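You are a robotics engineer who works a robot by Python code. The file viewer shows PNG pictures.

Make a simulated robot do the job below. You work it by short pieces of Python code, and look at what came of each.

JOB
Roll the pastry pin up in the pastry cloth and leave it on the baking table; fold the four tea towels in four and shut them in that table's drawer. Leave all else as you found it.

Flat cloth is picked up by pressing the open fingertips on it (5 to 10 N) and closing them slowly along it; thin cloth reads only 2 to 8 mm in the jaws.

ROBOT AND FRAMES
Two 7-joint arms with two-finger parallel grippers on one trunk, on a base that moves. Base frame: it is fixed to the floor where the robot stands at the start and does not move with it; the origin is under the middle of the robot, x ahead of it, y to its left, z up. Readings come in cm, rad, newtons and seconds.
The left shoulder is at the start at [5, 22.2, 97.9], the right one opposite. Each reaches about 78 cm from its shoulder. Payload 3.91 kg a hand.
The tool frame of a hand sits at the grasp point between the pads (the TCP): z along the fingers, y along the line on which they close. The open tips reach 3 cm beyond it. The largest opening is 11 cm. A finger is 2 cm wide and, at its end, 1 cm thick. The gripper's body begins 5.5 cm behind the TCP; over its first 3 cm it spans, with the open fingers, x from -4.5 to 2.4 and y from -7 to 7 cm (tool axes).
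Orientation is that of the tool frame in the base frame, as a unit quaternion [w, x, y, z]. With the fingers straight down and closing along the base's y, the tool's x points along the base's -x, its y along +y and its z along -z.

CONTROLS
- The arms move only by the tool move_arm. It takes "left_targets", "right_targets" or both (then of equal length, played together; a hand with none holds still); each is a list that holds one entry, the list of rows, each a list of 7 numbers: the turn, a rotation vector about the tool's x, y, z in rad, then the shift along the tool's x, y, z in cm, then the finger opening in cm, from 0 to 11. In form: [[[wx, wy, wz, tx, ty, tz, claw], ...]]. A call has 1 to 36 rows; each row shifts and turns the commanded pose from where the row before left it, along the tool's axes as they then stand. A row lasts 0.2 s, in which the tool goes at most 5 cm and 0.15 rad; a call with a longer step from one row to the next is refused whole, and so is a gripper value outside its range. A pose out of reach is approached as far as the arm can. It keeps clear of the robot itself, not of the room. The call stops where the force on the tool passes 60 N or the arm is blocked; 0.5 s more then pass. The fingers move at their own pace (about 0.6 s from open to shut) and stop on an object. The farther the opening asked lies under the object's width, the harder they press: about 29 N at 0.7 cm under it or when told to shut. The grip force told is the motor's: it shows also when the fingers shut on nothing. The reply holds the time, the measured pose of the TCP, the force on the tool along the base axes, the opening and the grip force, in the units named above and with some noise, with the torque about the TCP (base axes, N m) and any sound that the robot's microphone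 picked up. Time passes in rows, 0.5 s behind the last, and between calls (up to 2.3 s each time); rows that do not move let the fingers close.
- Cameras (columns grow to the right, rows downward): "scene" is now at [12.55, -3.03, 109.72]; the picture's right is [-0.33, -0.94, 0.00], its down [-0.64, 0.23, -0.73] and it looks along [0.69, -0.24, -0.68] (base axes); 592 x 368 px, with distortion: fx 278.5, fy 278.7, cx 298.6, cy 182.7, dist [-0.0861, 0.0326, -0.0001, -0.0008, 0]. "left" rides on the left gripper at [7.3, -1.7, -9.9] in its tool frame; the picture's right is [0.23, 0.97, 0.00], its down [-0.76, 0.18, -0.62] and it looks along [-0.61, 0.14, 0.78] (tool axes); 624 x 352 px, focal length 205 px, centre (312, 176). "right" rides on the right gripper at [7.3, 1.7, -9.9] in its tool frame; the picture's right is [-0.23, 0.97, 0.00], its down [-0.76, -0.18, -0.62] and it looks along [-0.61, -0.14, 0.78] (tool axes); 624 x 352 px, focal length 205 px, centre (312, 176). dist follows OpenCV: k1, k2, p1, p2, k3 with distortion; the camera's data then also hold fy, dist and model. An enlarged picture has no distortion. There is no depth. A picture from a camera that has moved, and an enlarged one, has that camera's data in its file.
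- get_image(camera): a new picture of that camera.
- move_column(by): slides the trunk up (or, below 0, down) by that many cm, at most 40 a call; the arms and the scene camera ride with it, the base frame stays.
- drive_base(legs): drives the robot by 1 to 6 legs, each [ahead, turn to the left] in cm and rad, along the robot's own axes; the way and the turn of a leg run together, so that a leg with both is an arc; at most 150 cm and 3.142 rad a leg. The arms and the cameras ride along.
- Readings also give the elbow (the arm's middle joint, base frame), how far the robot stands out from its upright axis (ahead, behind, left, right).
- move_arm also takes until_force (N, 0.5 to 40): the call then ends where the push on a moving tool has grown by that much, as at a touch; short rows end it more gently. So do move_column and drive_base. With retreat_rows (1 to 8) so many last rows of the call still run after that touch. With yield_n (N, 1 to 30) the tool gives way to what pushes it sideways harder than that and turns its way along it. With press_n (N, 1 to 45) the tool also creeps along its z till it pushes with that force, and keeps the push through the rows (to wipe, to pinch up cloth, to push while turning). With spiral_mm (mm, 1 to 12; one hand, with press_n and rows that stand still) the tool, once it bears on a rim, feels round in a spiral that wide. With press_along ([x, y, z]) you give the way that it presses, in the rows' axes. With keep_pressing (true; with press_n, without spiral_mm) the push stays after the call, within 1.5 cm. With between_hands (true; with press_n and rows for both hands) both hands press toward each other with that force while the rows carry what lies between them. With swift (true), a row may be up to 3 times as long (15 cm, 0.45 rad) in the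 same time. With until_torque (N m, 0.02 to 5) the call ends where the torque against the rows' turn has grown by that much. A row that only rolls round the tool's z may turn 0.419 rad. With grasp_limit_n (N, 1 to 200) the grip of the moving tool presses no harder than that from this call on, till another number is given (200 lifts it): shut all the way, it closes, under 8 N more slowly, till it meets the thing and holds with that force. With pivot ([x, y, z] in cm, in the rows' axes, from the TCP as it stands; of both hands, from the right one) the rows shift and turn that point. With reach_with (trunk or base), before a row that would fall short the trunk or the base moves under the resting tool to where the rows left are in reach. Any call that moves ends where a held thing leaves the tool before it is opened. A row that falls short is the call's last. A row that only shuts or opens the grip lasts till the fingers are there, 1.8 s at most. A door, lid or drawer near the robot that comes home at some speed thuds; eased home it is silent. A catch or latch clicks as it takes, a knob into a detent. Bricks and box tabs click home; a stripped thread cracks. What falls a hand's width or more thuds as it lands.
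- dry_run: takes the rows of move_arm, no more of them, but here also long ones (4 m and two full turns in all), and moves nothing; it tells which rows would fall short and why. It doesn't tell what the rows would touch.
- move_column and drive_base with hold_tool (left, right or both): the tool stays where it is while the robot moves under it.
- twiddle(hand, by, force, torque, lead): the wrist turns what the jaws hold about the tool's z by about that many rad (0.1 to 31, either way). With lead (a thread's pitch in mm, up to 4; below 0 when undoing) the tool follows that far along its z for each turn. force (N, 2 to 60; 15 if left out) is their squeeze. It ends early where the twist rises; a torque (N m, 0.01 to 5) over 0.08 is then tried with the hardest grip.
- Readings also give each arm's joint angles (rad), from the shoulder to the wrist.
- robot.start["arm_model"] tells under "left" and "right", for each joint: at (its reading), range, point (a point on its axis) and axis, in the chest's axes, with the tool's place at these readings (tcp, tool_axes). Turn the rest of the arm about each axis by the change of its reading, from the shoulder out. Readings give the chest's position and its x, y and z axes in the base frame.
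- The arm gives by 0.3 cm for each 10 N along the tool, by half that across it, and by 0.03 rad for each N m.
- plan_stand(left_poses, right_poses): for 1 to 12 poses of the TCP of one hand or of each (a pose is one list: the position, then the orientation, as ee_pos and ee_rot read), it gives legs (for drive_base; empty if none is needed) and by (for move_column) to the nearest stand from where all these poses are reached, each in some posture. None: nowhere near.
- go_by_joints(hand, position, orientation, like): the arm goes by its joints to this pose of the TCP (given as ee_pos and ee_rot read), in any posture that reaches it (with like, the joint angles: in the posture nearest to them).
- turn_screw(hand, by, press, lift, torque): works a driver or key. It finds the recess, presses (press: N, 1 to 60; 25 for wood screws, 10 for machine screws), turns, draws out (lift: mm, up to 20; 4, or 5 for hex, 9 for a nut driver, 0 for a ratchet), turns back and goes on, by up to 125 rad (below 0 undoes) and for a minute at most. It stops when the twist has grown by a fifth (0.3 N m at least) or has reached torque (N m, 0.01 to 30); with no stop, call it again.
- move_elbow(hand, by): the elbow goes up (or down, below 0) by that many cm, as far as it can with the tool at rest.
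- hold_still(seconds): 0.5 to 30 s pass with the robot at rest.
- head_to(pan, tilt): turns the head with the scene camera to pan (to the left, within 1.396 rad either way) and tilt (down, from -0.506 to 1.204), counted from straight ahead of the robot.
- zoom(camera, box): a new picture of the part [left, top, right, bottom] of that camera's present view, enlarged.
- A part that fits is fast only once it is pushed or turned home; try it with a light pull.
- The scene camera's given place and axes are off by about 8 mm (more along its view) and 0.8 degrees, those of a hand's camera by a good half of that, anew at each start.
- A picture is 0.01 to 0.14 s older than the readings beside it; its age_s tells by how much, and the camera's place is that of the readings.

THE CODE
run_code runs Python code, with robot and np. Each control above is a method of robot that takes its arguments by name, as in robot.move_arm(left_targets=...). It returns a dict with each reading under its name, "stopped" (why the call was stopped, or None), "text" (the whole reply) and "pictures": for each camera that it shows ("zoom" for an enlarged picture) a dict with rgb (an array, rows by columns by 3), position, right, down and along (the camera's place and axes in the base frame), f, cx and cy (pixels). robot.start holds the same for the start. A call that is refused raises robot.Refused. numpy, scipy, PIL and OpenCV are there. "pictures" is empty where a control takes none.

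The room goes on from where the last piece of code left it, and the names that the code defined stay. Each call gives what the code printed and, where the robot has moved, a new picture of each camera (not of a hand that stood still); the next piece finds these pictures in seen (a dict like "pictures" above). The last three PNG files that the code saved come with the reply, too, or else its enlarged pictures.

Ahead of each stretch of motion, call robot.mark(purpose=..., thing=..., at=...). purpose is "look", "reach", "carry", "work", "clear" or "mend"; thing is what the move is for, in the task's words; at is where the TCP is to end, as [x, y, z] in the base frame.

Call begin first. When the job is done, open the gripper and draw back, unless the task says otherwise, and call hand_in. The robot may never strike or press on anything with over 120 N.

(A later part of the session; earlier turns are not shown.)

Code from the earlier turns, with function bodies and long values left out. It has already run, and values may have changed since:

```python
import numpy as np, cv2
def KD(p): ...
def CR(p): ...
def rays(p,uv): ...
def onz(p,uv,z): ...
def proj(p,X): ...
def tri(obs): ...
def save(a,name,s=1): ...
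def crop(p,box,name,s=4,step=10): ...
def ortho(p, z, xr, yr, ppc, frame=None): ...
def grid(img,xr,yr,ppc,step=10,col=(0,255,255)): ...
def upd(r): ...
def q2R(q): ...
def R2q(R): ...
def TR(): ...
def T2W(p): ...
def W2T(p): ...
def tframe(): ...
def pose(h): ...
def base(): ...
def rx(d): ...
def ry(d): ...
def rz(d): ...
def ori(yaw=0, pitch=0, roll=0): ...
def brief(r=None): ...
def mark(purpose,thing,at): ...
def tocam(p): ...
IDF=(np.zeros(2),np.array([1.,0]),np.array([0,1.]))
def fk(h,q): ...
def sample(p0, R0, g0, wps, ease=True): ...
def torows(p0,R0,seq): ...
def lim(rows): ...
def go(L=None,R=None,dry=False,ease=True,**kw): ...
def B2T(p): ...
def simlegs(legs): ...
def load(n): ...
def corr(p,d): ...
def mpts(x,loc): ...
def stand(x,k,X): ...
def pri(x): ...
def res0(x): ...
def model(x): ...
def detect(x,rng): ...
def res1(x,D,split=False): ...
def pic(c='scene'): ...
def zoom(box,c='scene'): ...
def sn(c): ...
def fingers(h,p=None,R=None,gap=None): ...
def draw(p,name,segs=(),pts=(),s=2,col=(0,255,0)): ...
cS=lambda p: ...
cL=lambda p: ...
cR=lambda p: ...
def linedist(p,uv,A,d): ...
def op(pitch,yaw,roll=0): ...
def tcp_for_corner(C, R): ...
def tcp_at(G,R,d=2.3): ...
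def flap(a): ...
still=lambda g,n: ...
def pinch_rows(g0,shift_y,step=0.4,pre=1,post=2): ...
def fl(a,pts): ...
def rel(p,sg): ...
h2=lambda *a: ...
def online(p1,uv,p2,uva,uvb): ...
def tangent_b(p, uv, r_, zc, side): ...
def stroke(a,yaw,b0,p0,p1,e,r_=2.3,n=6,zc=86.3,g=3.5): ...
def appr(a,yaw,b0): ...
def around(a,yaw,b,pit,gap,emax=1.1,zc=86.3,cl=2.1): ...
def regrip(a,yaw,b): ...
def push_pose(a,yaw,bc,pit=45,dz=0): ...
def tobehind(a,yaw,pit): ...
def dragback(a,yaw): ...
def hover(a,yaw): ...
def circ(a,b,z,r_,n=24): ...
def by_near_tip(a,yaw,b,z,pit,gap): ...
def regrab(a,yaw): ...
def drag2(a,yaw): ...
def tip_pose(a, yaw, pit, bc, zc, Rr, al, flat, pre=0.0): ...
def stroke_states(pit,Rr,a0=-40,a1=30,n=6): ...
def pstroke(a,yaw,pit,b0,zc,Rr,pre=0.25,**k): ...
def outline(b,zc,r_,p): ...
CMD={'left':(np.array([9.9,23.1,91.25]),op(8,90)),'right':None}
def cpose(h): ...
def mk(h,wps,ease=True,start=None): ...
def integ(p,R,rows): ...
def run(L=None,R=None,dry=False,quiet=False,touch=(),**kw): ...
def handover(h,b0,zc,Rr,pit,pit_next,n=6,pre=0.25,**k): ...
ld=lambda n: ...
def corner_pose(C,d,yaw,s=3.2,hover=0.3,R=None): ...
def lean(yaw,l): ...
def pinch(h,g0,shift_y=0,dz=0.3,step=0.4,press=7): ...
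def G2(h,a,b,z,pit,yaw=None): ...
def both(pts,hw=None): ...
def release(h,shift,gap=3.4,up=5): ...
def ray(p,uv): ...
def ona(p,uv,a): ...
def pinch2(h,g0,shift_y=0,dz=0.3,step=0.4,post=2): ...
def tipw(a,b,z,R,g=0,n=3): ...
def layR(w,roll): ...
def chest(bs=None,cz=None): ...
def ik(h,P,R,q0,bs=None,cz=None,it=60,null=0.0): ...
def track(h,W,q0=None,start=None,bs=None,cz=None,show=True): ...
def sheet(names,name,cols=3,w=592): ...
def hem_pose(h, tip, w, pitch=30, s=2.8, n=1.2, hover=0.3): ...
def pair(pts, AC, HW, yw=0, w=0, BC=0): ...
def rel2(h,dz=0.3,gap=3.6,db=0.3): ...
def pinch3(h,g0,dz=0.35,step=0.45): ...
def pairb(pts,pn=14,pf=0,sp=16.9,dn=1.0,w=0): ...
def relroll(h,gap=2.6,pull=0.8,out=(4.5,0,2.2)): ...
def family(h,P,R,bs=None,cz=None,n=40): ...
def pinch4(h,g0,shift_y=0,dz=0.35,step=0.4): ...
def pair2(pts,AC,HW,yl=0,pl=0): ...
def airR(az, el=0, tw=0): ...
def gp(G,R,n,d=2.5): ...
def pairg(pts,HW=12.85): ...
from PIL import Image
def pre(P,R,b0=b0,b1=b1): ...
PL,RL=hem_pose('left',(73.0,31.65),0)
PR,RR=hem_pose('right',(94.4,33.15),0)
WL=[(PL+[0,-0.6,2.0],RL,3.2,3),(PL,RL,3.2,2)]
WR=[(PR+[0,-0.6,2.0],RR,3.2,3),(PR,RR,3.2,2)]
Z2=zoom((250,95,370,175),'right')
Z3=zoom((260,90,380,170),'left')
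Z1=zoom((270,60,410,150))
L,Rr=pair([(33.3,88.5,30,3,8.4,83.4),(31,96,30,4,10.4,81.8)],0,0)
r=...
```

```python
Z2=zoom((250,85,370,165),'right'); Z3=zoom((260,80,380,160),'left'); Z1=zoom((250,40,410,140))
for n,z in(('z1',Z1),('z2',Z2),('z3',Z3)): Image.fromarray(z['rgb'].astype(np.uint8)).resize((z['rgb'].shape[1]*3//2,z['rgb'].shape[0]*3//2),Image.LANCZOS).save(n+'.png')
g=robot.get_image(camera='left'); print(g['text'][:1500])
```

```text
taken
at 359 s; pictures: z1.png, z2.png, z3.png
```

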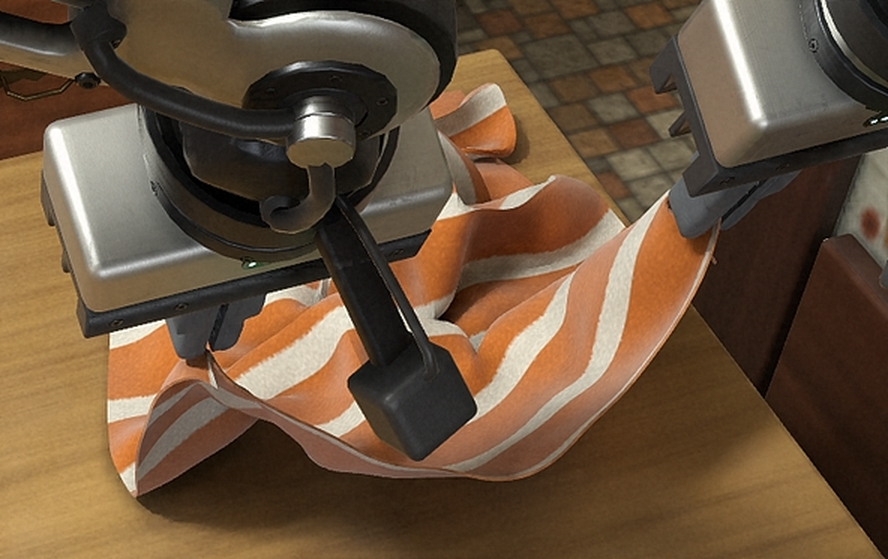

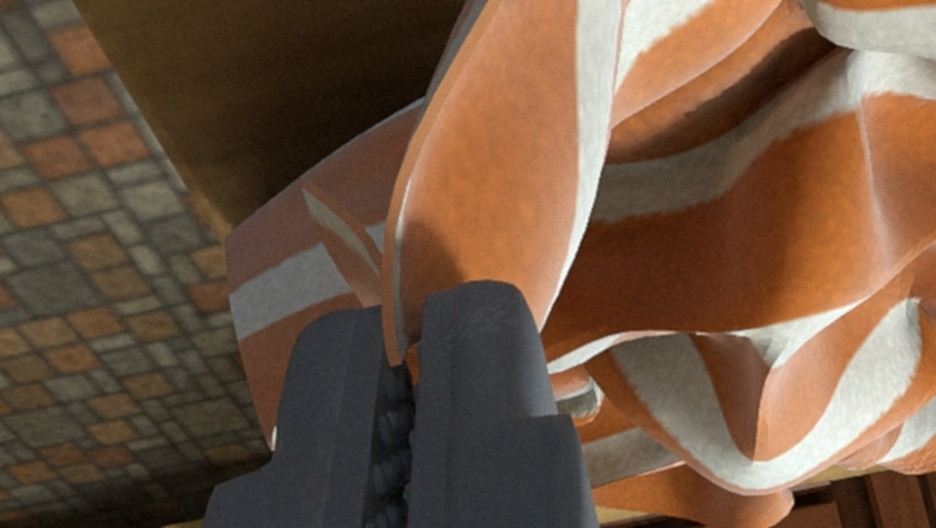

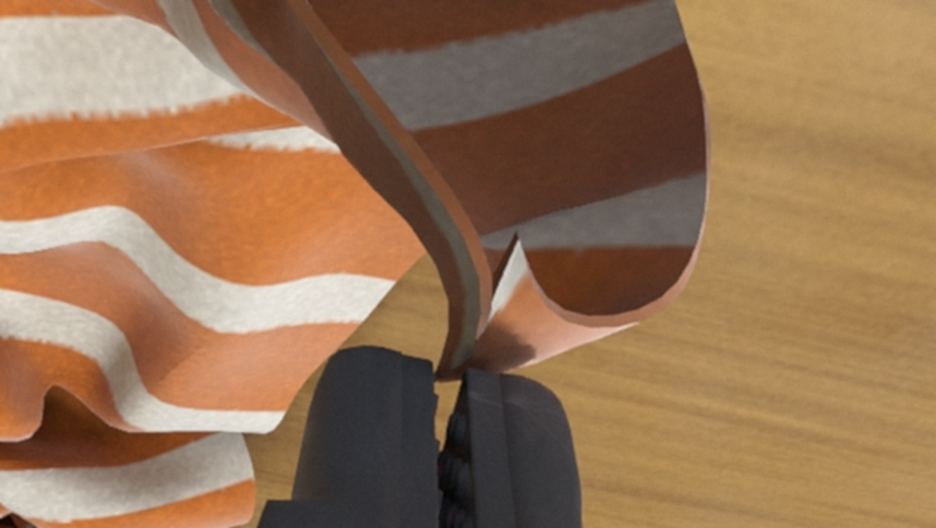

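```python
simlegs([[-5.2,0.351]])
mark('carry','orange tea towel',[52.6,27,98.2])
r=upd(robot.drive_base(legs=[[-5.2,0.351]])); brief(r)
CMD['left']=None; CMD['right']=None
S=pic('scene'); draw(S,'s1.png',[],[])
```

```text
54.9 -25.0 90.0
stopped=None stops so far: 1, the hardest at 64 N
l p=[52.1, 26.9, 98.2] z=[-0.18, 0.46, -0.87] y=[-0.94, -0.35, 0.0] gap=0.15 gf=22.3 F=[-0.9, 0.3, 1.2] q=[1.7, 0.12, -2.04, 1.48, -1.94, 1.24, -1.28] el=[31.0, 9.0, 126.0]
r p=[71.7, 34.0, 97.9] z=[-0.18, 0.46, -0.87] y=[-0.94, -0.35, 0.0] gap=0.24 gf=12.0 F=[-1.0, -0.7, -0.1] q=[1.69, 0.6, -2.07, 1.45, -1.72, 0.7, -2.52] el=[92.0, 5.0, 126.0]
base=[54.715, -25.4, 0.0] chestz=123.6 t=360.6 out=[62.0, 29.0, 31.0, 45.0]
at 361 s; pictures: scene, right, left, s1.png
```

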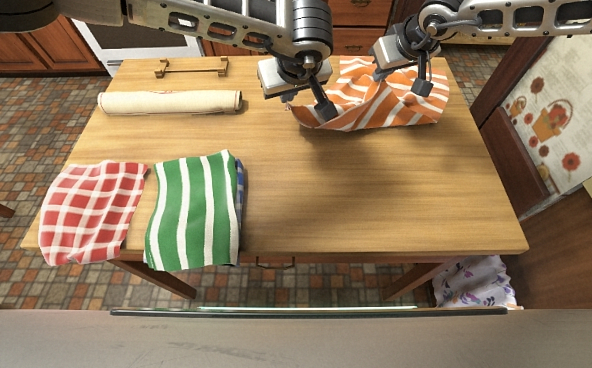

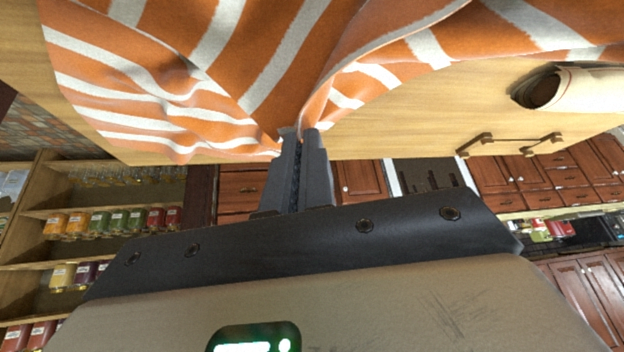

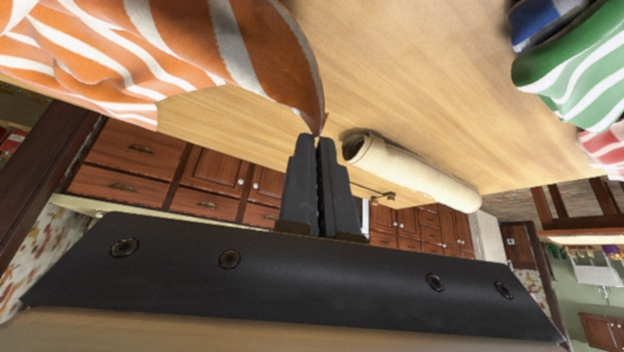

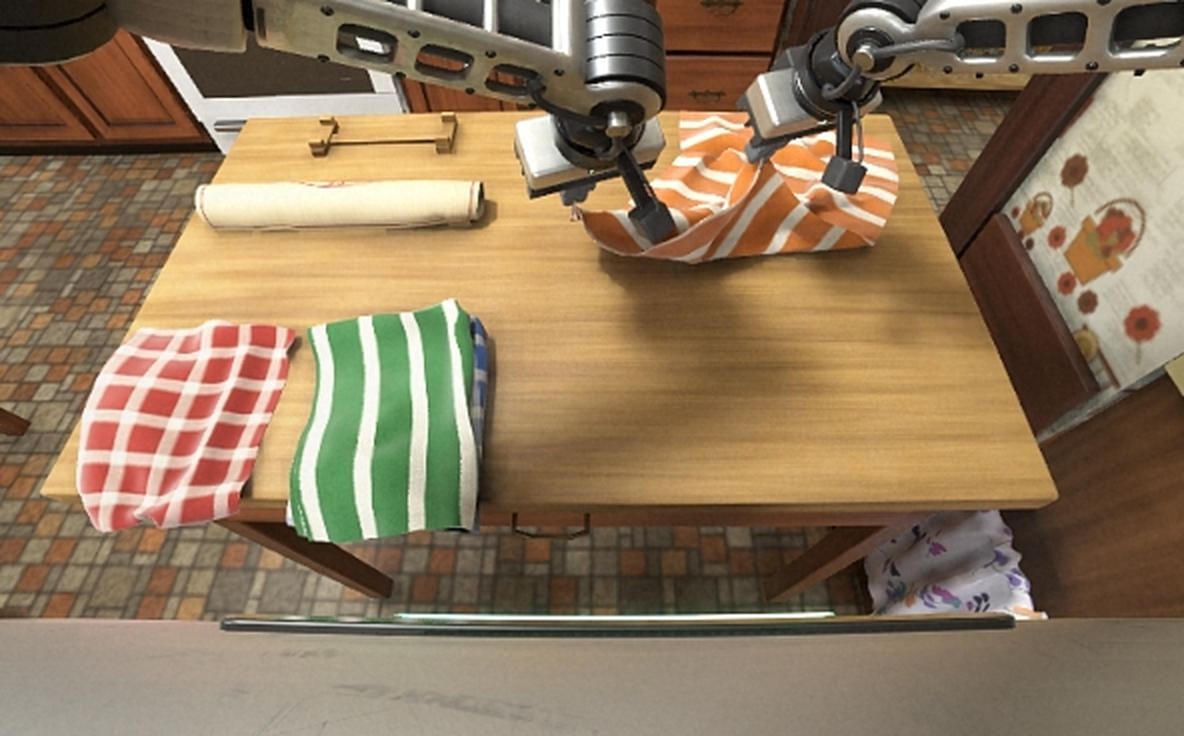

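```python
AC=61
L,Rr=pair([(28,106,32,5,11.6),(21,117,38,5,12.0),(13,130,46,6),(10.5,132.5,48,4)],AC,12.2)
r=go(L,Rr,dry=True); track('left',L); track('right',Rr)
if 'every row is in reach' in r['text']:
    mark('work','orange tea towel',L[-1][0])
    r=go(L,Rr)
    S=pic('scene'); draw(S,'s1.png',[],[])
```

```text
[(20, 2.94, 0.091), (20, 2.97, 0.091)]
left hand would fall short: row 14, 15, 16, 17, 18, 19, 20 (row 14: the arm would meet the robot's body; short by 2.4 cm and 0.017 rad; the last pose is in reach with the trunk moved by -20.0 cm; with reach_with the robot looks for a place from which the rows are in reach)
5 [ 1.92  0.37 -1.97  1.76 -1.87  1.16 -1.65] 0.0 0.0 [ 23.   7. 133.]
10 [ 2.18  0.46 -1.83  2.04 -1.75  1.34 -1.54] 0.0 0.0 [ 21.   3. 139.]
16 [ 2.48  0.5  -1.59  2.12 -1.48  1.55 -1.53] 0.0 0.0 [ 20.  -4. 145.]
20 [ 2.55  0.5  -1.53  2.12 -1.41  1.59 -1.52] 0.0 0.0 [ 20.  -5. 146.]
5 [ 1.99  0.75 -2.07  1.92 -1.9   1.06 -1.86] 0.0 0.0 [ 96.   1. 132.]
10 [ 2.28  0.9  -1.96  2.21 -1.77  1.27 -1.81] 0.0 0.0 [ 99.  -5. 136.]
16 [ 2.61  0.97 -1.74  2.28 -1.45  1.5  -1.84] 0.0 0.0 [100. -11. 139.]
20 [ 2.69  0.98 -1.68  2.29 -1.38  1.56 -1.84] 0.0 0.0 [100. -12. 140.]
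at 361 s; pictures: scene
```

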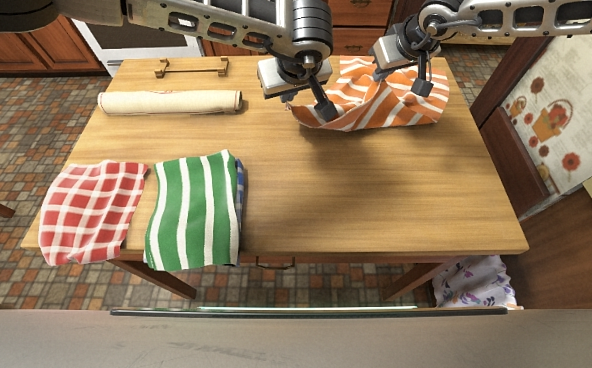

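```python
def ok(L,R):
    a={}
    if L: a['left_targets']=[mk('left',L)]
    if R: a['right_targets']=[mk('right',R)]
    return robot.dry_run(**a)['text']
for ac in (60,59):
  for (b1_,p1_,b2_,p2_) in [(16,44,14,46),(15,40,12.5,42),(14,36,11,38),(17,46,15,48),(14,32,10.5,33)]:
    L,Rr=pair([(28,106,32,5,11.6),(22,117,35,5,12.0),(b1_,129,p1_,6),(b2_,132.3,p2_,4)],ac,12.2)
    print(ac,b2_,p2_,ok(L,Rr)[:150])
```

```text
60 14 46 left hand would fall short: row 15, 16, 17, 18, 19, 20 (row 15: the arm would meet the robot's body; short by 0.6 cm and 0.0 rad; the last pose is in 
60 12.5 42 left hand would fall short: row 15, 16, 17, 18, 19, 20 (row 15: the arm would meet the robot's body; short by 0.5 cm and 0.0 rad; the last pose is in 
60 11 38 left hand would fall short: row 15, 16, 17, 18, 19, 20 (row 15: the arm would meet the robot's body; short by 0.4 cm and 0.0 rad; the last pose is in 
60 15 48 left hand would fall short: row 16, 17, 18, 19, 20 (row 16: the arm would meet the robot's body; short by 1.4 cm and 0.017 rad; the last pose is in re
60 10.5 33 left hand would fall short: row 17, 18, 19, 20 (row 17: the arm would meet the robot's body; short by 1.5 cm and 0.0 rad; the last pose is in reach wi
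59 14 46 left hand would fall short: row 16, 17, 18, 19, 20 (row 16: the arm would meet the robot's body; short by 1.1 cm and 0.017 rad; the last pose is in re
59 12.5 42 left hand would fall short: row 16, 17, 18, 19, 20 (row 16: the arm would meet the robot's body; short by 1.2 cm and 0.017 rad; the last pose is in re
59 11 38 left hand would fall short: row 16, 17, 18, 19, 20 (row 16: the arm would meet the robot's body; short by 1.0 cm and 0.0 rad; the last pose is in reac
59 15 48 left hand would fall short: row 16, 17, 18, 19, 20 (row 16: the arm would meet the robot's body; short by 0.4 cm and 0.0 rad; the last pose is in reac
59 10.5 33 left hand would fall short: row 19, 20 (row 19: the arm would meet the robot's body; short by 1.1 cm and 0.0 rad; the last pose is in reach with the t
at 361 s; pictures: scene
```

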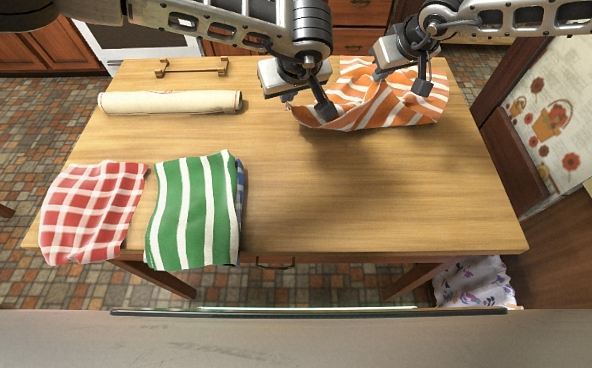

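```python
for ac in (60,):
  for (b1_,p1_,b2_,p2_) in [(15,30,12.5,30),(16,32,14,32),(15,27,12,27),(17,35,15,36),(18,38,16.5,40),(14,25,11,25)]:
    L,Rr=pair([(28,106,30,5,11.6),(22,117,30,5,12.0),(b1_,129,p1_,6),(b2_,132.0,p2_,4)],ac,12.2)
    print(ac,b2_,p2_,ok(L,Rr)[:150], np.round(track('left',L,show=False)[0],2))
```

```text
60 12.5 30 every row is in reach [ 2.46  0.5  -1.57  1.87 -1.21  1.65 -1.76]
60 14 32 every row is in reach [ 2.45  0.5  -1.58  1.86 -1.26  1.63 -1.78]
60 12 27 left hand would fall short: row 20 (row 20: the arm would meet the robot's body; short by 0.6 cm and 0.0 rad; the last pose is in reach with the trunk [ 2.46  0.49 -1.56  1.83 -1.16  1.67 -1.78]
60 15 36 every row is in reach [ 2.45  0.5  -1.6   1.89 -1.33  1.59 -1.76]
60 16.5 40 every row is in reach [ 2.45  0.51 -1.62  1.91 -1.41  1.55 -1.75]
60 11 25 left hand would fall short: row 19, 20 (row 19: the arm would meet the robot's body; short by 0.7 cm and 0.0 rad; the last pose is in reach with the t [ 2.46  0.49 -1.55  1.83 -1.12  1.69 -1.77]
at 361 s; pictures: scene
```

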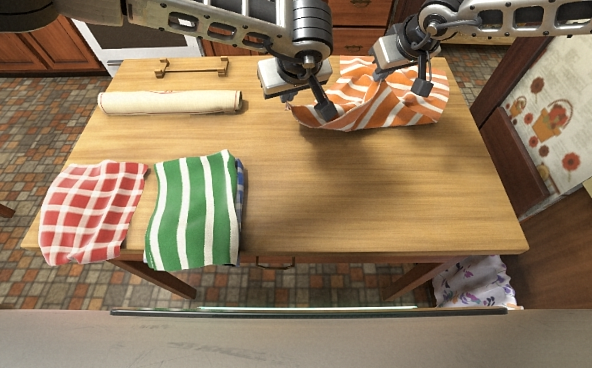

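```python
AC=60
L,Rr=pair([(28,106,30,5,11.6),(22,117,30,5,12.0),(15,129,30,6),(12.6,132.2,30,4)],AC,12.2)
t=ok(L,Rr); print(t)
if 'every row is in reach' in t:
    mark('work','orange tea towel',L[-1][0])
    r=go(L,Rr)
    S=pic('scene'); draw(S,'s1.png',[],[])
```

```text
every row is in reach
stopped=None left joints allow a turn about the tool's z of: [1.222, -5.061] | right joints allow a turn about the tool's z of: [5.061, -1.047] | stops so far: 1, the hardest at 64 N
l p=[47.8, 11.3, 134.4] z=[-0.0, 0.5, -0.87] y=[-1.0, -0.0, 0.0] gap=0.15 gf=22.3 F=[-0.8, -0.7, 1.3] q=[2.45, 0.5, -1.56, 1.85, -1.22, 1.65, -1.77] el=[20.0, -3.0, 144.0]
r p=[72.2, 11.2, 134.5] z=[0.0, 0.5, -0.87] y=[-1.0, 0.0, 0.0] gap=0.22 gf=12.1 F=[-1.7, -1.0, -0.7] q=[2.57, 0.83, -1.7, 1.98, -1.19, 1.65, -1.99] el=[98.0, -8.0, 142.0]
base=[54.713, -25.422, 0.0] chestz=123.6 t=365.9 out=[39.0, 29.0, 40.0, 49.0]
at 366 s; pictures: scene, right, left, s1.png
```

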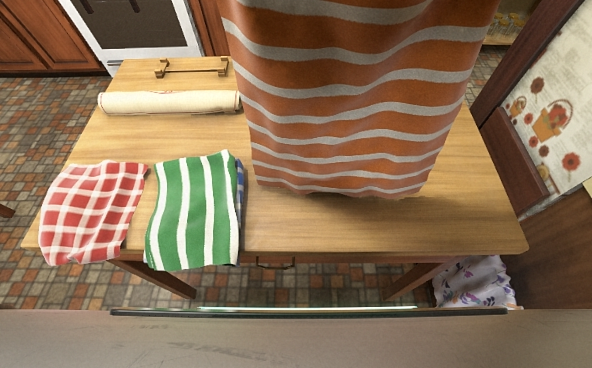

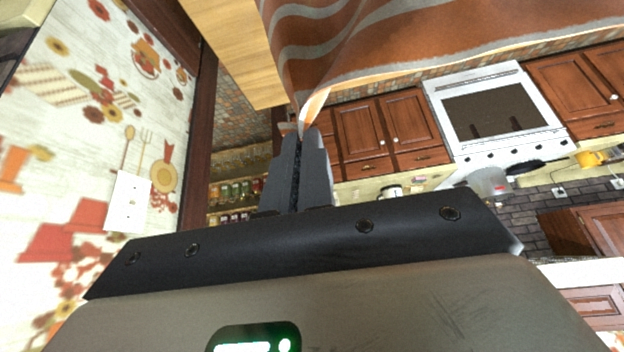

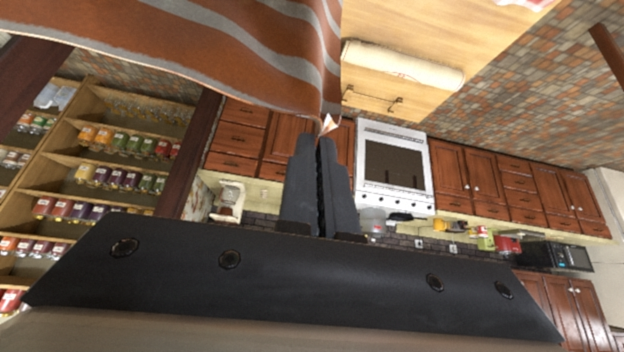

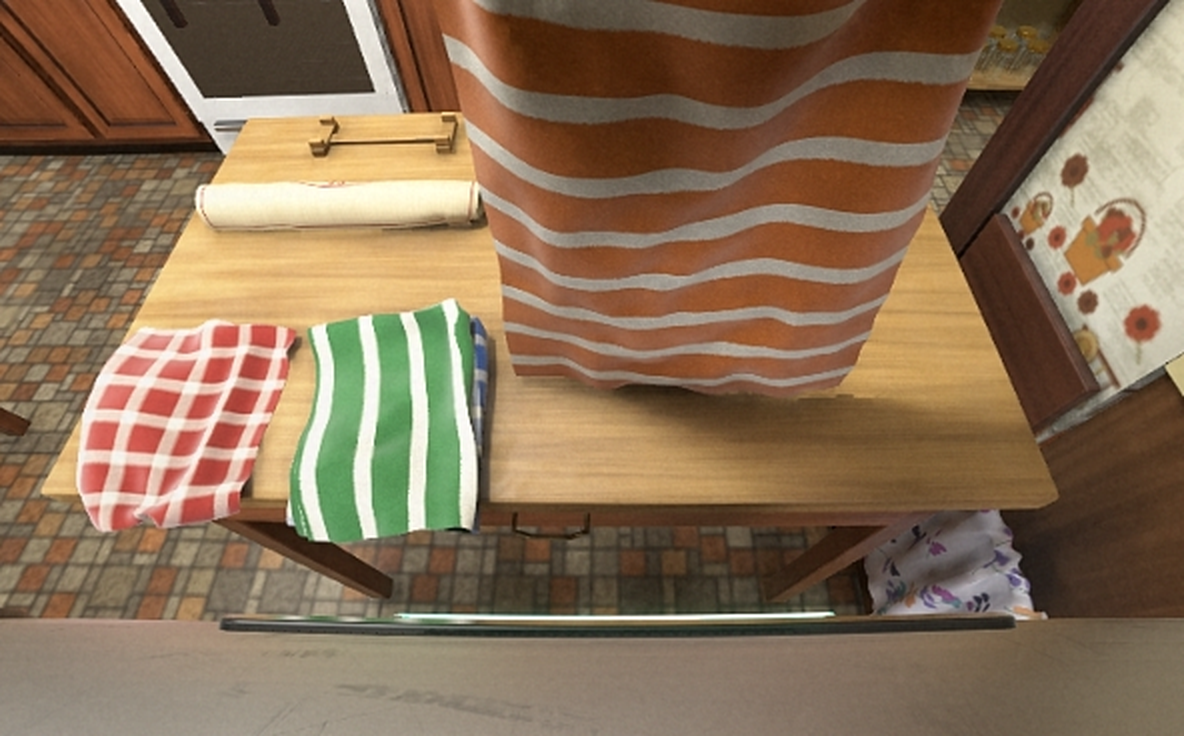

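```python
Z1=zoom((240,160,440,220)); Image.fromarray(Z1['rgb'].astype(np.uint8)).resize((Z1['rgb'].shape[1]*2,Z1['rgb'].shape[0]*2),Image.LANCZOS).save('z1.png')
for z in (84.2,86): print(onz(S,(258,188.5),z),onz(S,(420,192.5),z),onz(S,(392,198),z),onz(S,(305,194),z))
```

```text
[45.62742659 13.90859299 84.2       ] [79.12014437 12.87573235 84.2       ] [73.00720092 11.61368981 84.2       ] [55.32581323 12.59596725 84.2       ]
[45.95301211 12.84296692 86.        ] [78.22510869 11.84774824 86.        ] [72.33494765 10.63170005 86.        ] [55.29794711 11.578179   86.        ]
at 367 s; pictures: z1.png
```

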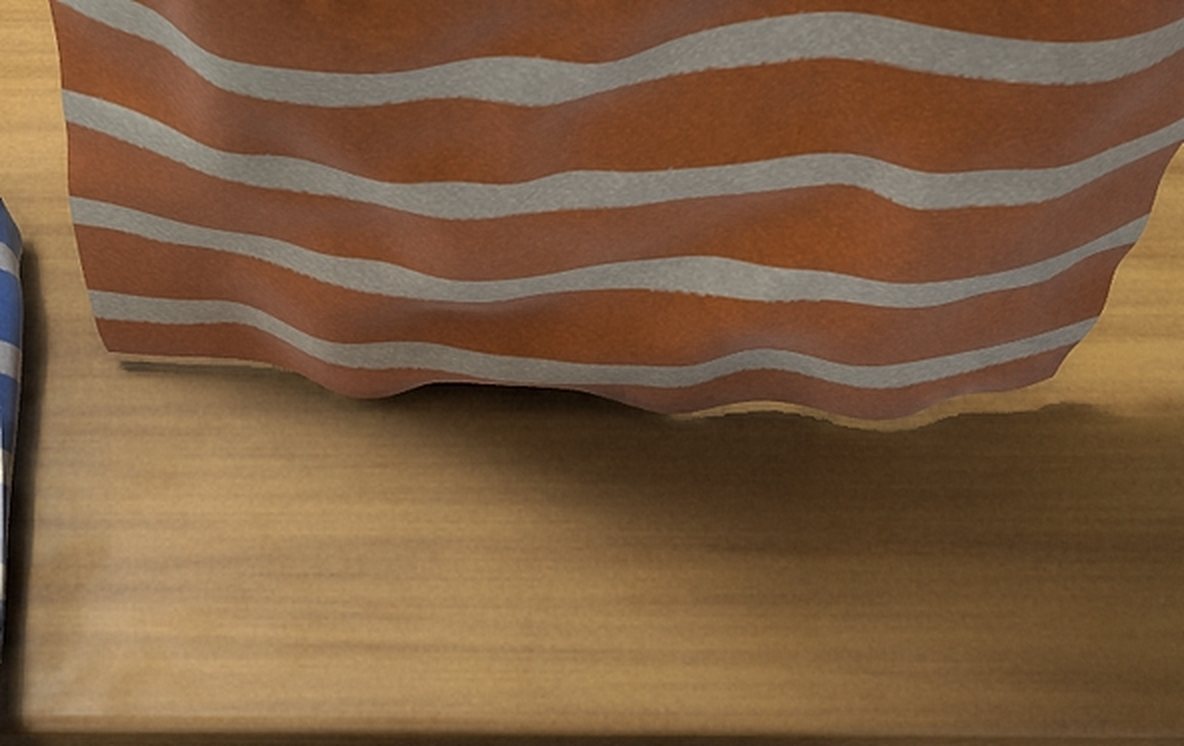

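```python
def onb(p,uv,b):
    o=np.array(p['position'],float); X=onz(p,uv,o[2]-10); d=X-o; return o+d*(b-o[1])/d[1]
for u in [(448,43),(470,130),(487,195),(497,243),(504,289),(508,327),(513,359),(516,377)]: print(np.round(onb(S,(u[0]/2,u[1]/2),13.5),1))
for u in [(975,62),(943,145),(927,198),(903,252),(885,297),(865,335),(850,369),(840,386)]: print(np.round(onb(S,(u[0]/2,u[1]/2),13.5),1))
Z2=zoom((230,0,400,120),'right'); Z3=zoom((230,0,400,130),'left')
for n,z in(('z2',Z2),('z3',Z3)): Image.fromarray(z['rgb'].astype(np.uint8)).save(n+'.png')
```

```text
[ 46.6  13.5 118.7]
[ 46.8  13.5 113.5]
[ 46.9  13.5 108.6]
[ 46.9  13.5 104.1]
[46.6 13.5 98.8]
[46.2 13.5 93.6]
[45.9 13.5 88.3]
[45.8 13.5 84.9]
[ 74.6  13.5 117.9]
[ 75.5  13.5 112.7]
[ 76.5  13.5 108.5]
[ 77.2  13.5 103.2]
[78.1 13.5 97.8]
[78.6 13.5 92.3]
[79.5 13.5 86.3]
[79.7 13.5 82.9]
at 367 s; pictures: z2.png, z3.png
```

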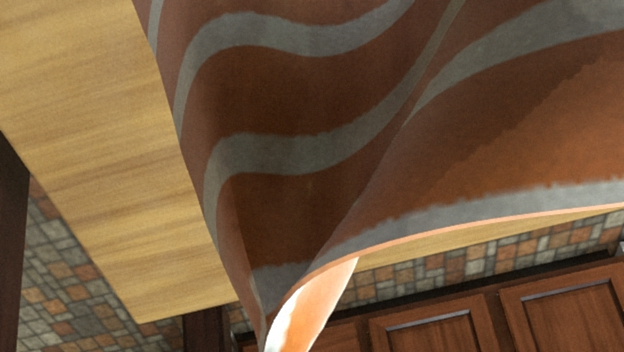

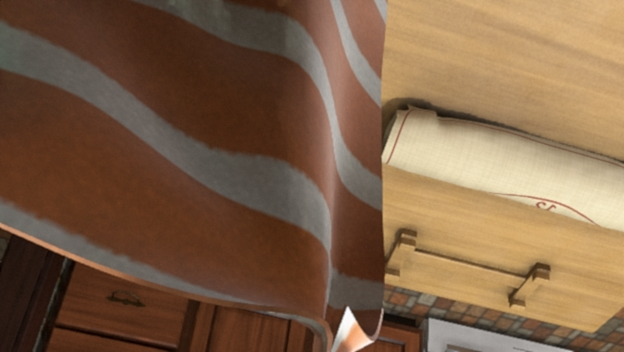

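```python
L,Rr=pair([(13.0,134.6,30,3),(13.0,134.6,30,1),(14.2,131.0,30,3),(18,126.6,30,3),(25,118.8,30,4),(31.5,112.3,30,3),(35.2,108.6,30,3)],AC,12.3)
t=ok(L,Rr); print(t,lim(mk('left',L)))
if 'every row is in reach' in t:
    mark('work','orange tea towel',L[-1][0])
    r=go(L,Rr)
    S=pic('scene'); draw(S,'s1.png',[],[])
    save(grid(ortho(S,84.2,(35,90),(-2,45),16,IDF),(35,90),(-2,45),16,2),'o1.png')
```

```text
left hand would fall short: row 1, 2, 3 (row 1: the arm would meet the robot's body; short by 0.9 cm and 0.0 rad; another posture of the arm reaches the last pose; with reach_with the robot looks for a place from which the rows are in reach) (20, 3.3, 0.001)
at 367 s; pictures: scene
```

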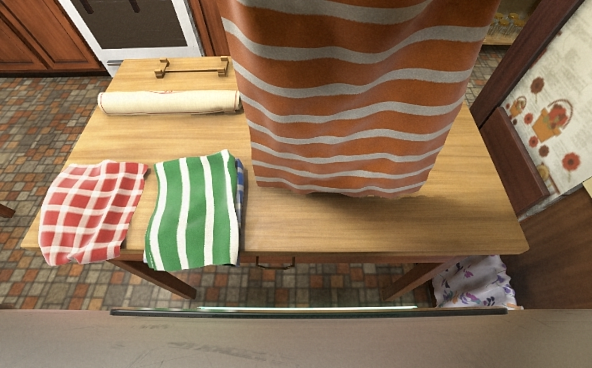

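```python
for bb in (13.6,14.2,15):
  for p in (30,33):
    L,Rr=pair([(bb,134.4,p,3),(bb,134.4,p,1),(bb+0.8,131.0,p,3),(bb+4.6,126.6,30,3),(bb+11.6,118.8,30,4),(bb+18,112.3,30,3),(bb+21.7,108.6,30,3)],AC,12.3)
    print(bb,p,ok(L,Rr)[:140])
```

```text
13.6 30 left hand would fall short: row 1, 2, 3 (row 1: the arm would meet the robot's body; short by 0.7 cm and 0.0 rad; another posture of the arm
13.6 33 left hand would fall short: row 1, 2, 3, 7 (row 1: the arm would meet the robot's body; short by 0.7 cm and 0.017 rad; another posture of th
14.2 30 left hand would fall short: row 1, 2, 3 (row 1: the arm would meet the robot's body; short by 0.8 cm and 0.0 rad; another posture of the arm
14.2 33 left hand would fall short: row 1, 2, 3 (row 1: the arm would meet the robot's body; short by 0.7 cm and 0.017 rad; another posture of the a
15 30 left hand would fall short: row 1, 2, 3 (row 1: the arm would meet the robot's body; short by 0.8 cm and 0.0 rad; another posture of the arm
15 33 left hand would fall short: row 1, 2, 3 (row 1: the arm would meet the robot's body; short by 0.5 cm and 0.0 rad; another posture of the arm
at 367 s; pictures: scene
```

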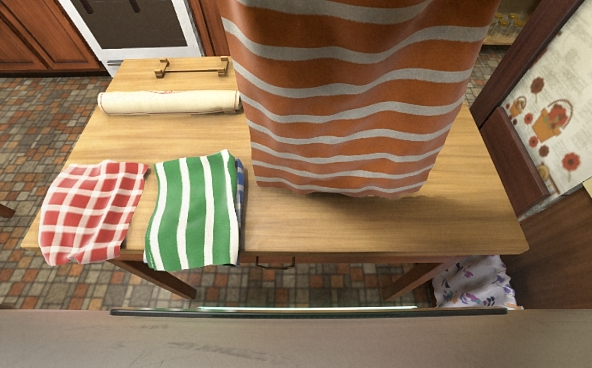

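```python
bb=13.6
L,Rr=pair([(bb,134.4,30,3),(bb,134.4,30,1),(bb+0.8,131.0,30,3),(bb+4.6,126.6,30,3),(bb+11.6,118.8,30,4),(bb+18,112.3,30,3),(bb+21.7,108.6,30,3)],AC,12.3)
mark('work','orange tea towel',L[-1][0])
r=go(L,Rr)
S=pic('scene'); draw(S,'s1.png',[],[])
save(grid(ortho(S,84.2,(35,90),(-2,45),16,IDF),(35,90),(-2,45),16,2),'o1.png')
```

```text
stopped=None left hand out of reach, approached as far as the arm can: row 1 (row 1: the arm would meet the robot's body; short by 0.7 cm and 0.0 rad) | left joints allow a turn about the tool's z of: [1.222, -5.061] | right joints allow a turn about the tool's z of: [5.061, -1.047] | stops so far: 1, the hardest at 64 N
l p=[47.8, 11.3, 134.5] z=[-0.0, 0.5, -0.87] y=[-1.0, -0.0, -0.0] gap=0.15 gf=21.4 F=[-0.9, -1.2, 1.0] q=[2.45, 0.5, -1.56, 1.85, -1.22, 1.66, -1.77] el=[20.0, -3.0, 144.0]
r p=[72.2, 11.6, 135.2] z=[-0.0, 0.5, -0.87] y=[-1.0, 0.0, 0.0] gap=0.22 gf=11.7 F=[-0.4, -1.1, -1.6] q=[2.57, 0.81, -1.7, 1.94, -1.19, 1.66, -2.01] el=[97.0, -8.0, 142.0]
base=[54.713, -25.422, 0.0] chestz=123.6 t=367.9 out=[39.0, 29.0, 40.0, 49.0]
at 368 s; pictures: scene, right, s1.png, o1.png
```

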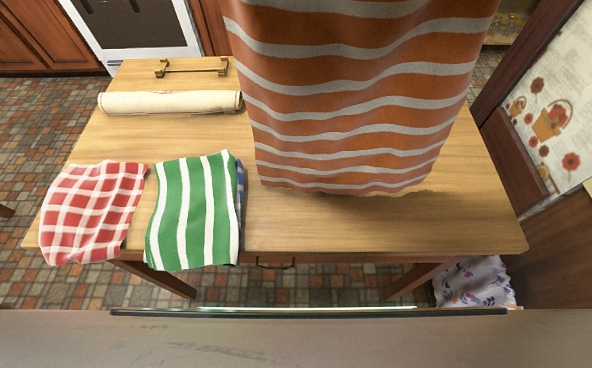

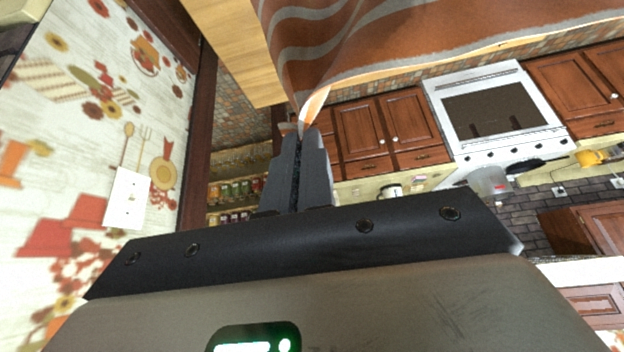

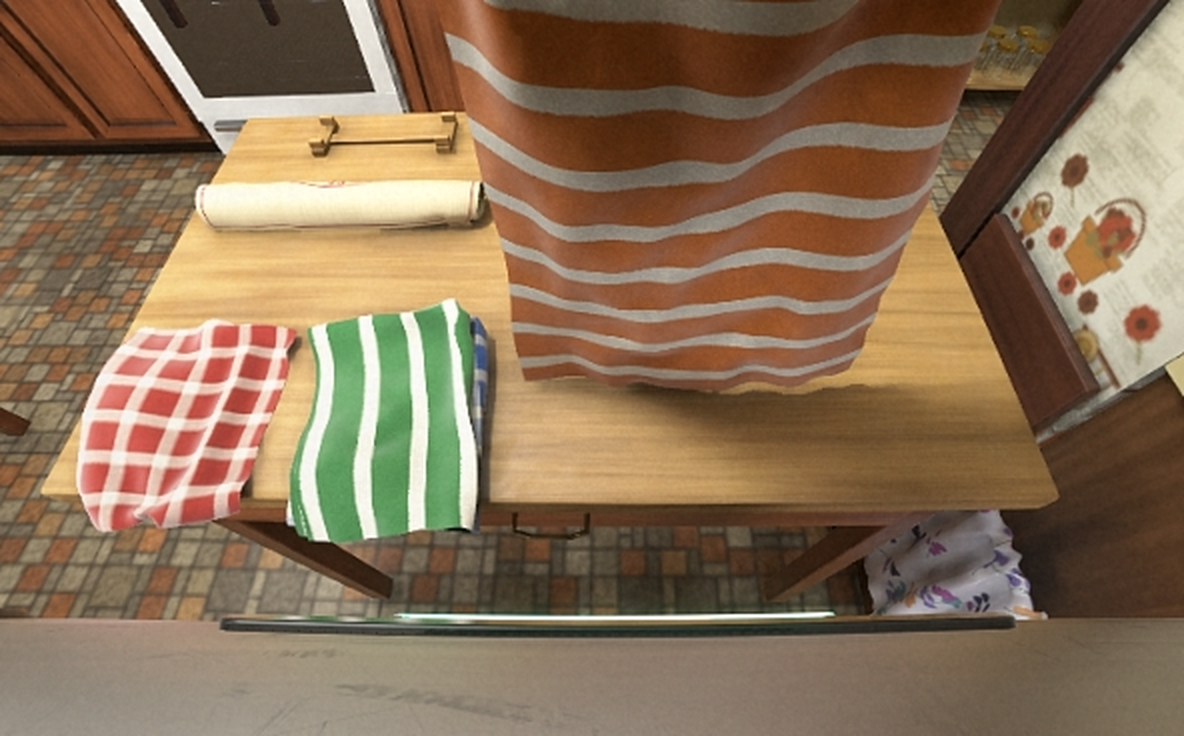

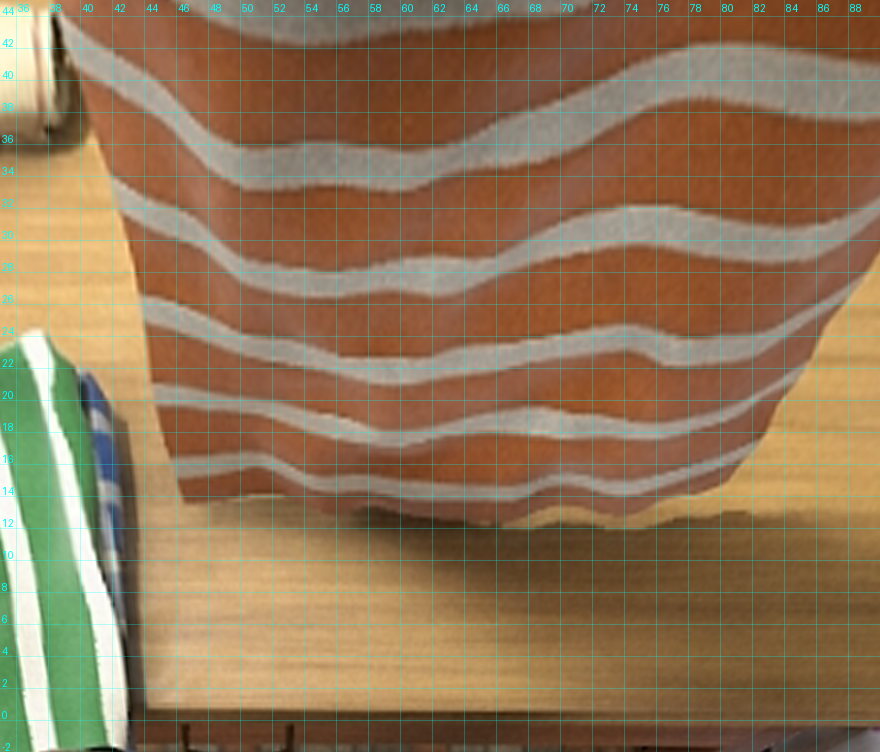

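```python
L,Rr=pair([(16.0,134.0,38,3),(16.6,130.6,35,3),(19.8,126.6,32,3),(26.3,119,30,4),(32.8,112.4,30,3),(36.2,108.8,30,3)],AC,12.3)
t=ok(L,Rr); print(t,lim(mk('left',L)))
if 'every row is in reach' in t:
    mark('work','orange tea towel',L[-1][0])
    r=go(L,Rr)
    S=pic('scene'); draw(S,'s1.png',[],[])
    save(grid(ortho(S,84.2,(35,90),(-2,45),16,IDF),(35,90),(-2,45),16,2),'o1.png')
```

```text
every row is in reach (19, 3.37, 0.056)
stopped=None left joints allow a turn about the tool's z of: [0.873, -5.061] | right joints allow a turn about the tool's z of: [5.236, -0.698] | stops so far: 1, the hardest at 64 N
l p=[47.8, 34.9, 111.2] z=[0.0, 0.5, -0.86] y=[-1.0, 0.0, 0.0] gap=0.15 gf=22.0 F=[-1.6, -1.7, 0.9] q=[1.86, 0.3, -1.89, 1.34, -1.71, 1.14, -2.05] el=[25.0, 7.0, 131.0]
r p=[72.2, 34.9, 111.1] z=[-0.0, 0.5, -0.86] y=[-1.0, -0.01, -0.0] gap=0.22 gf=12.3 F=[0.5, -3.1, 0.7] q=[1.93, 0.57, -1.98, 1.47, -1.68, 1.06, -2.19] el=[92.0, 4.0, 132.0]
base=[54.713, -25.422, 0.0] chestz=123.6 t=374.0 out=[63.0, 29.0, 36.0, 44.0]
at 374 s; pictures: scene, right, left, s1.png, o1.png
```

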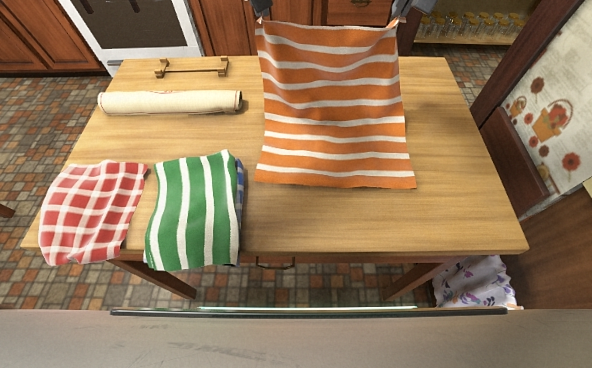

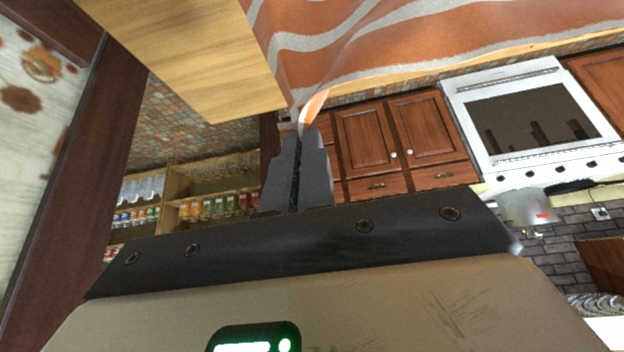

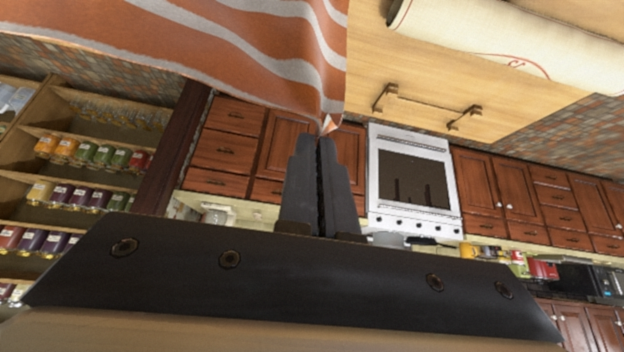

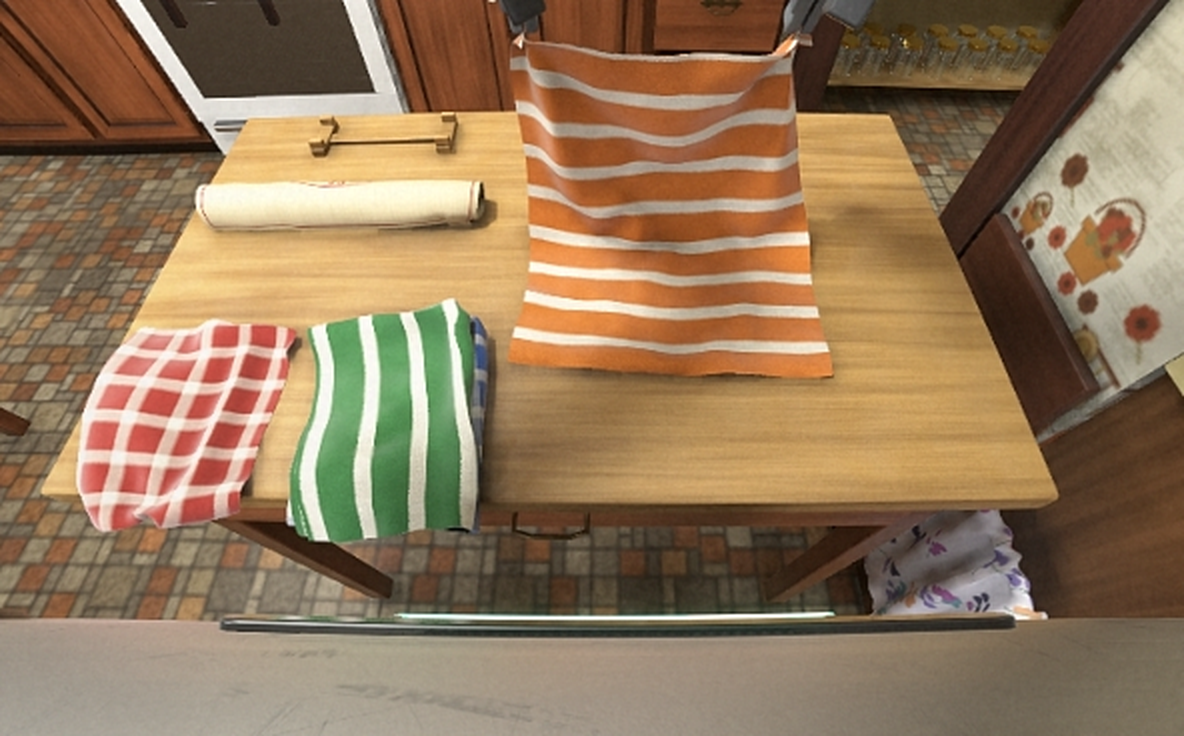

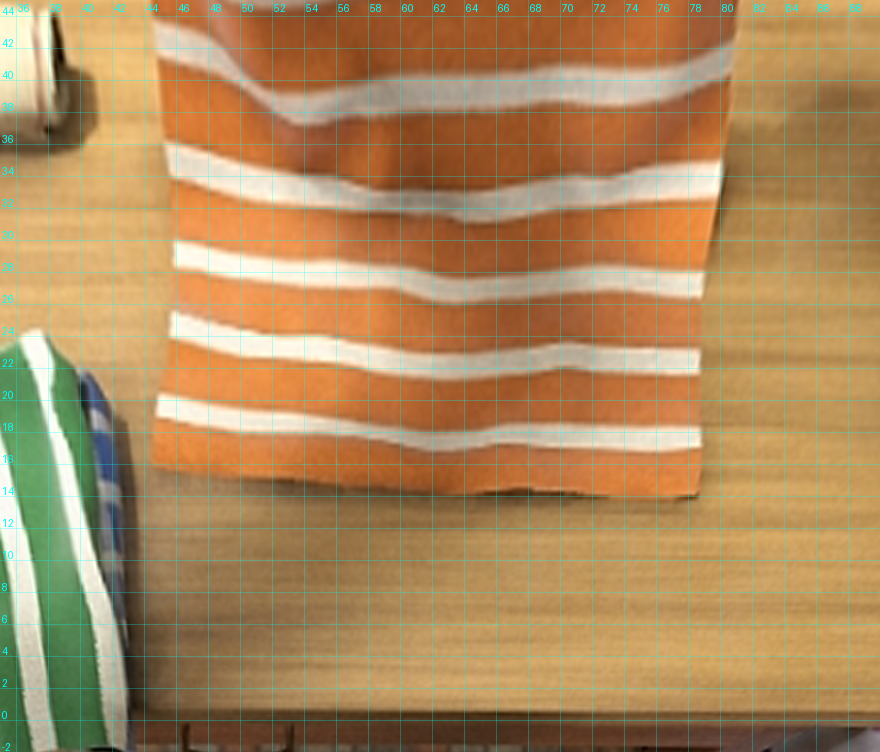

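```python
L,Rr=pair([(19.5,104.5,30,2,12.4,61.0),(12,97,28,3,12.6,61.4),(5,89.7,26,3,12.7),(2,86.2,28,2),(1.4,85.15,30,2)],61.6,12.8,w=-3,BC=14.6)
t=ok(L,Rr); print(t,lim(mk('left',L)))
if 'every row is in reach' in t:
    mark('work','orange tea towel',L[-1][0])
    r=go(L,Rr)
    S=pic('scene'); draw(S,'s1.png',[],[])
    save(grid(ortho(S,84.4,(35,90),(-2,45),16,IDF),(35,90),(-2,45),16,2),'o1.png')
```

```text
every row is in reach (12, 3.77, 0.026)
stopped=None left joints allow a turn about the tool's z of: [2.094, -4.887] | right joints allow a turn about the tool's z of: [5.061, -1.92] | stops so far: 1, the hardest at 64 N
l p=[48.8, 15.2, 87.6] z=[0.03, 0.49, -0.87] y=[-1.0, 0.05, -0.0] gap=0.15 gf=21.7 F=[-1.4, 0.6, 2.9] q=[1.48, 0.34, -2.19, 1.94, -2.5, 1.14, -1.18] el=[24.0, 8.0, 120.0]
r p=[74.3, 13.9, 87.7] z=[0.03, 0.5, -0.86] y=[-1.0, 0.06, 0.0] gap=0.22 gf=12.1 F=[0.3, 0.3, 4.6] q=[1.44, 0.83, -2.2, 2.14, -2.69, 1.1, -1.3] el=[98.0, 1.0, 120.0]
base=[54.713, -25.422, 0.0] chestz=123.7 t=377.7 out=[43.0, 29.0, 37.0, 50.0]
at 378 s; pictures: scene, right, left, s1.png, o1.png
```

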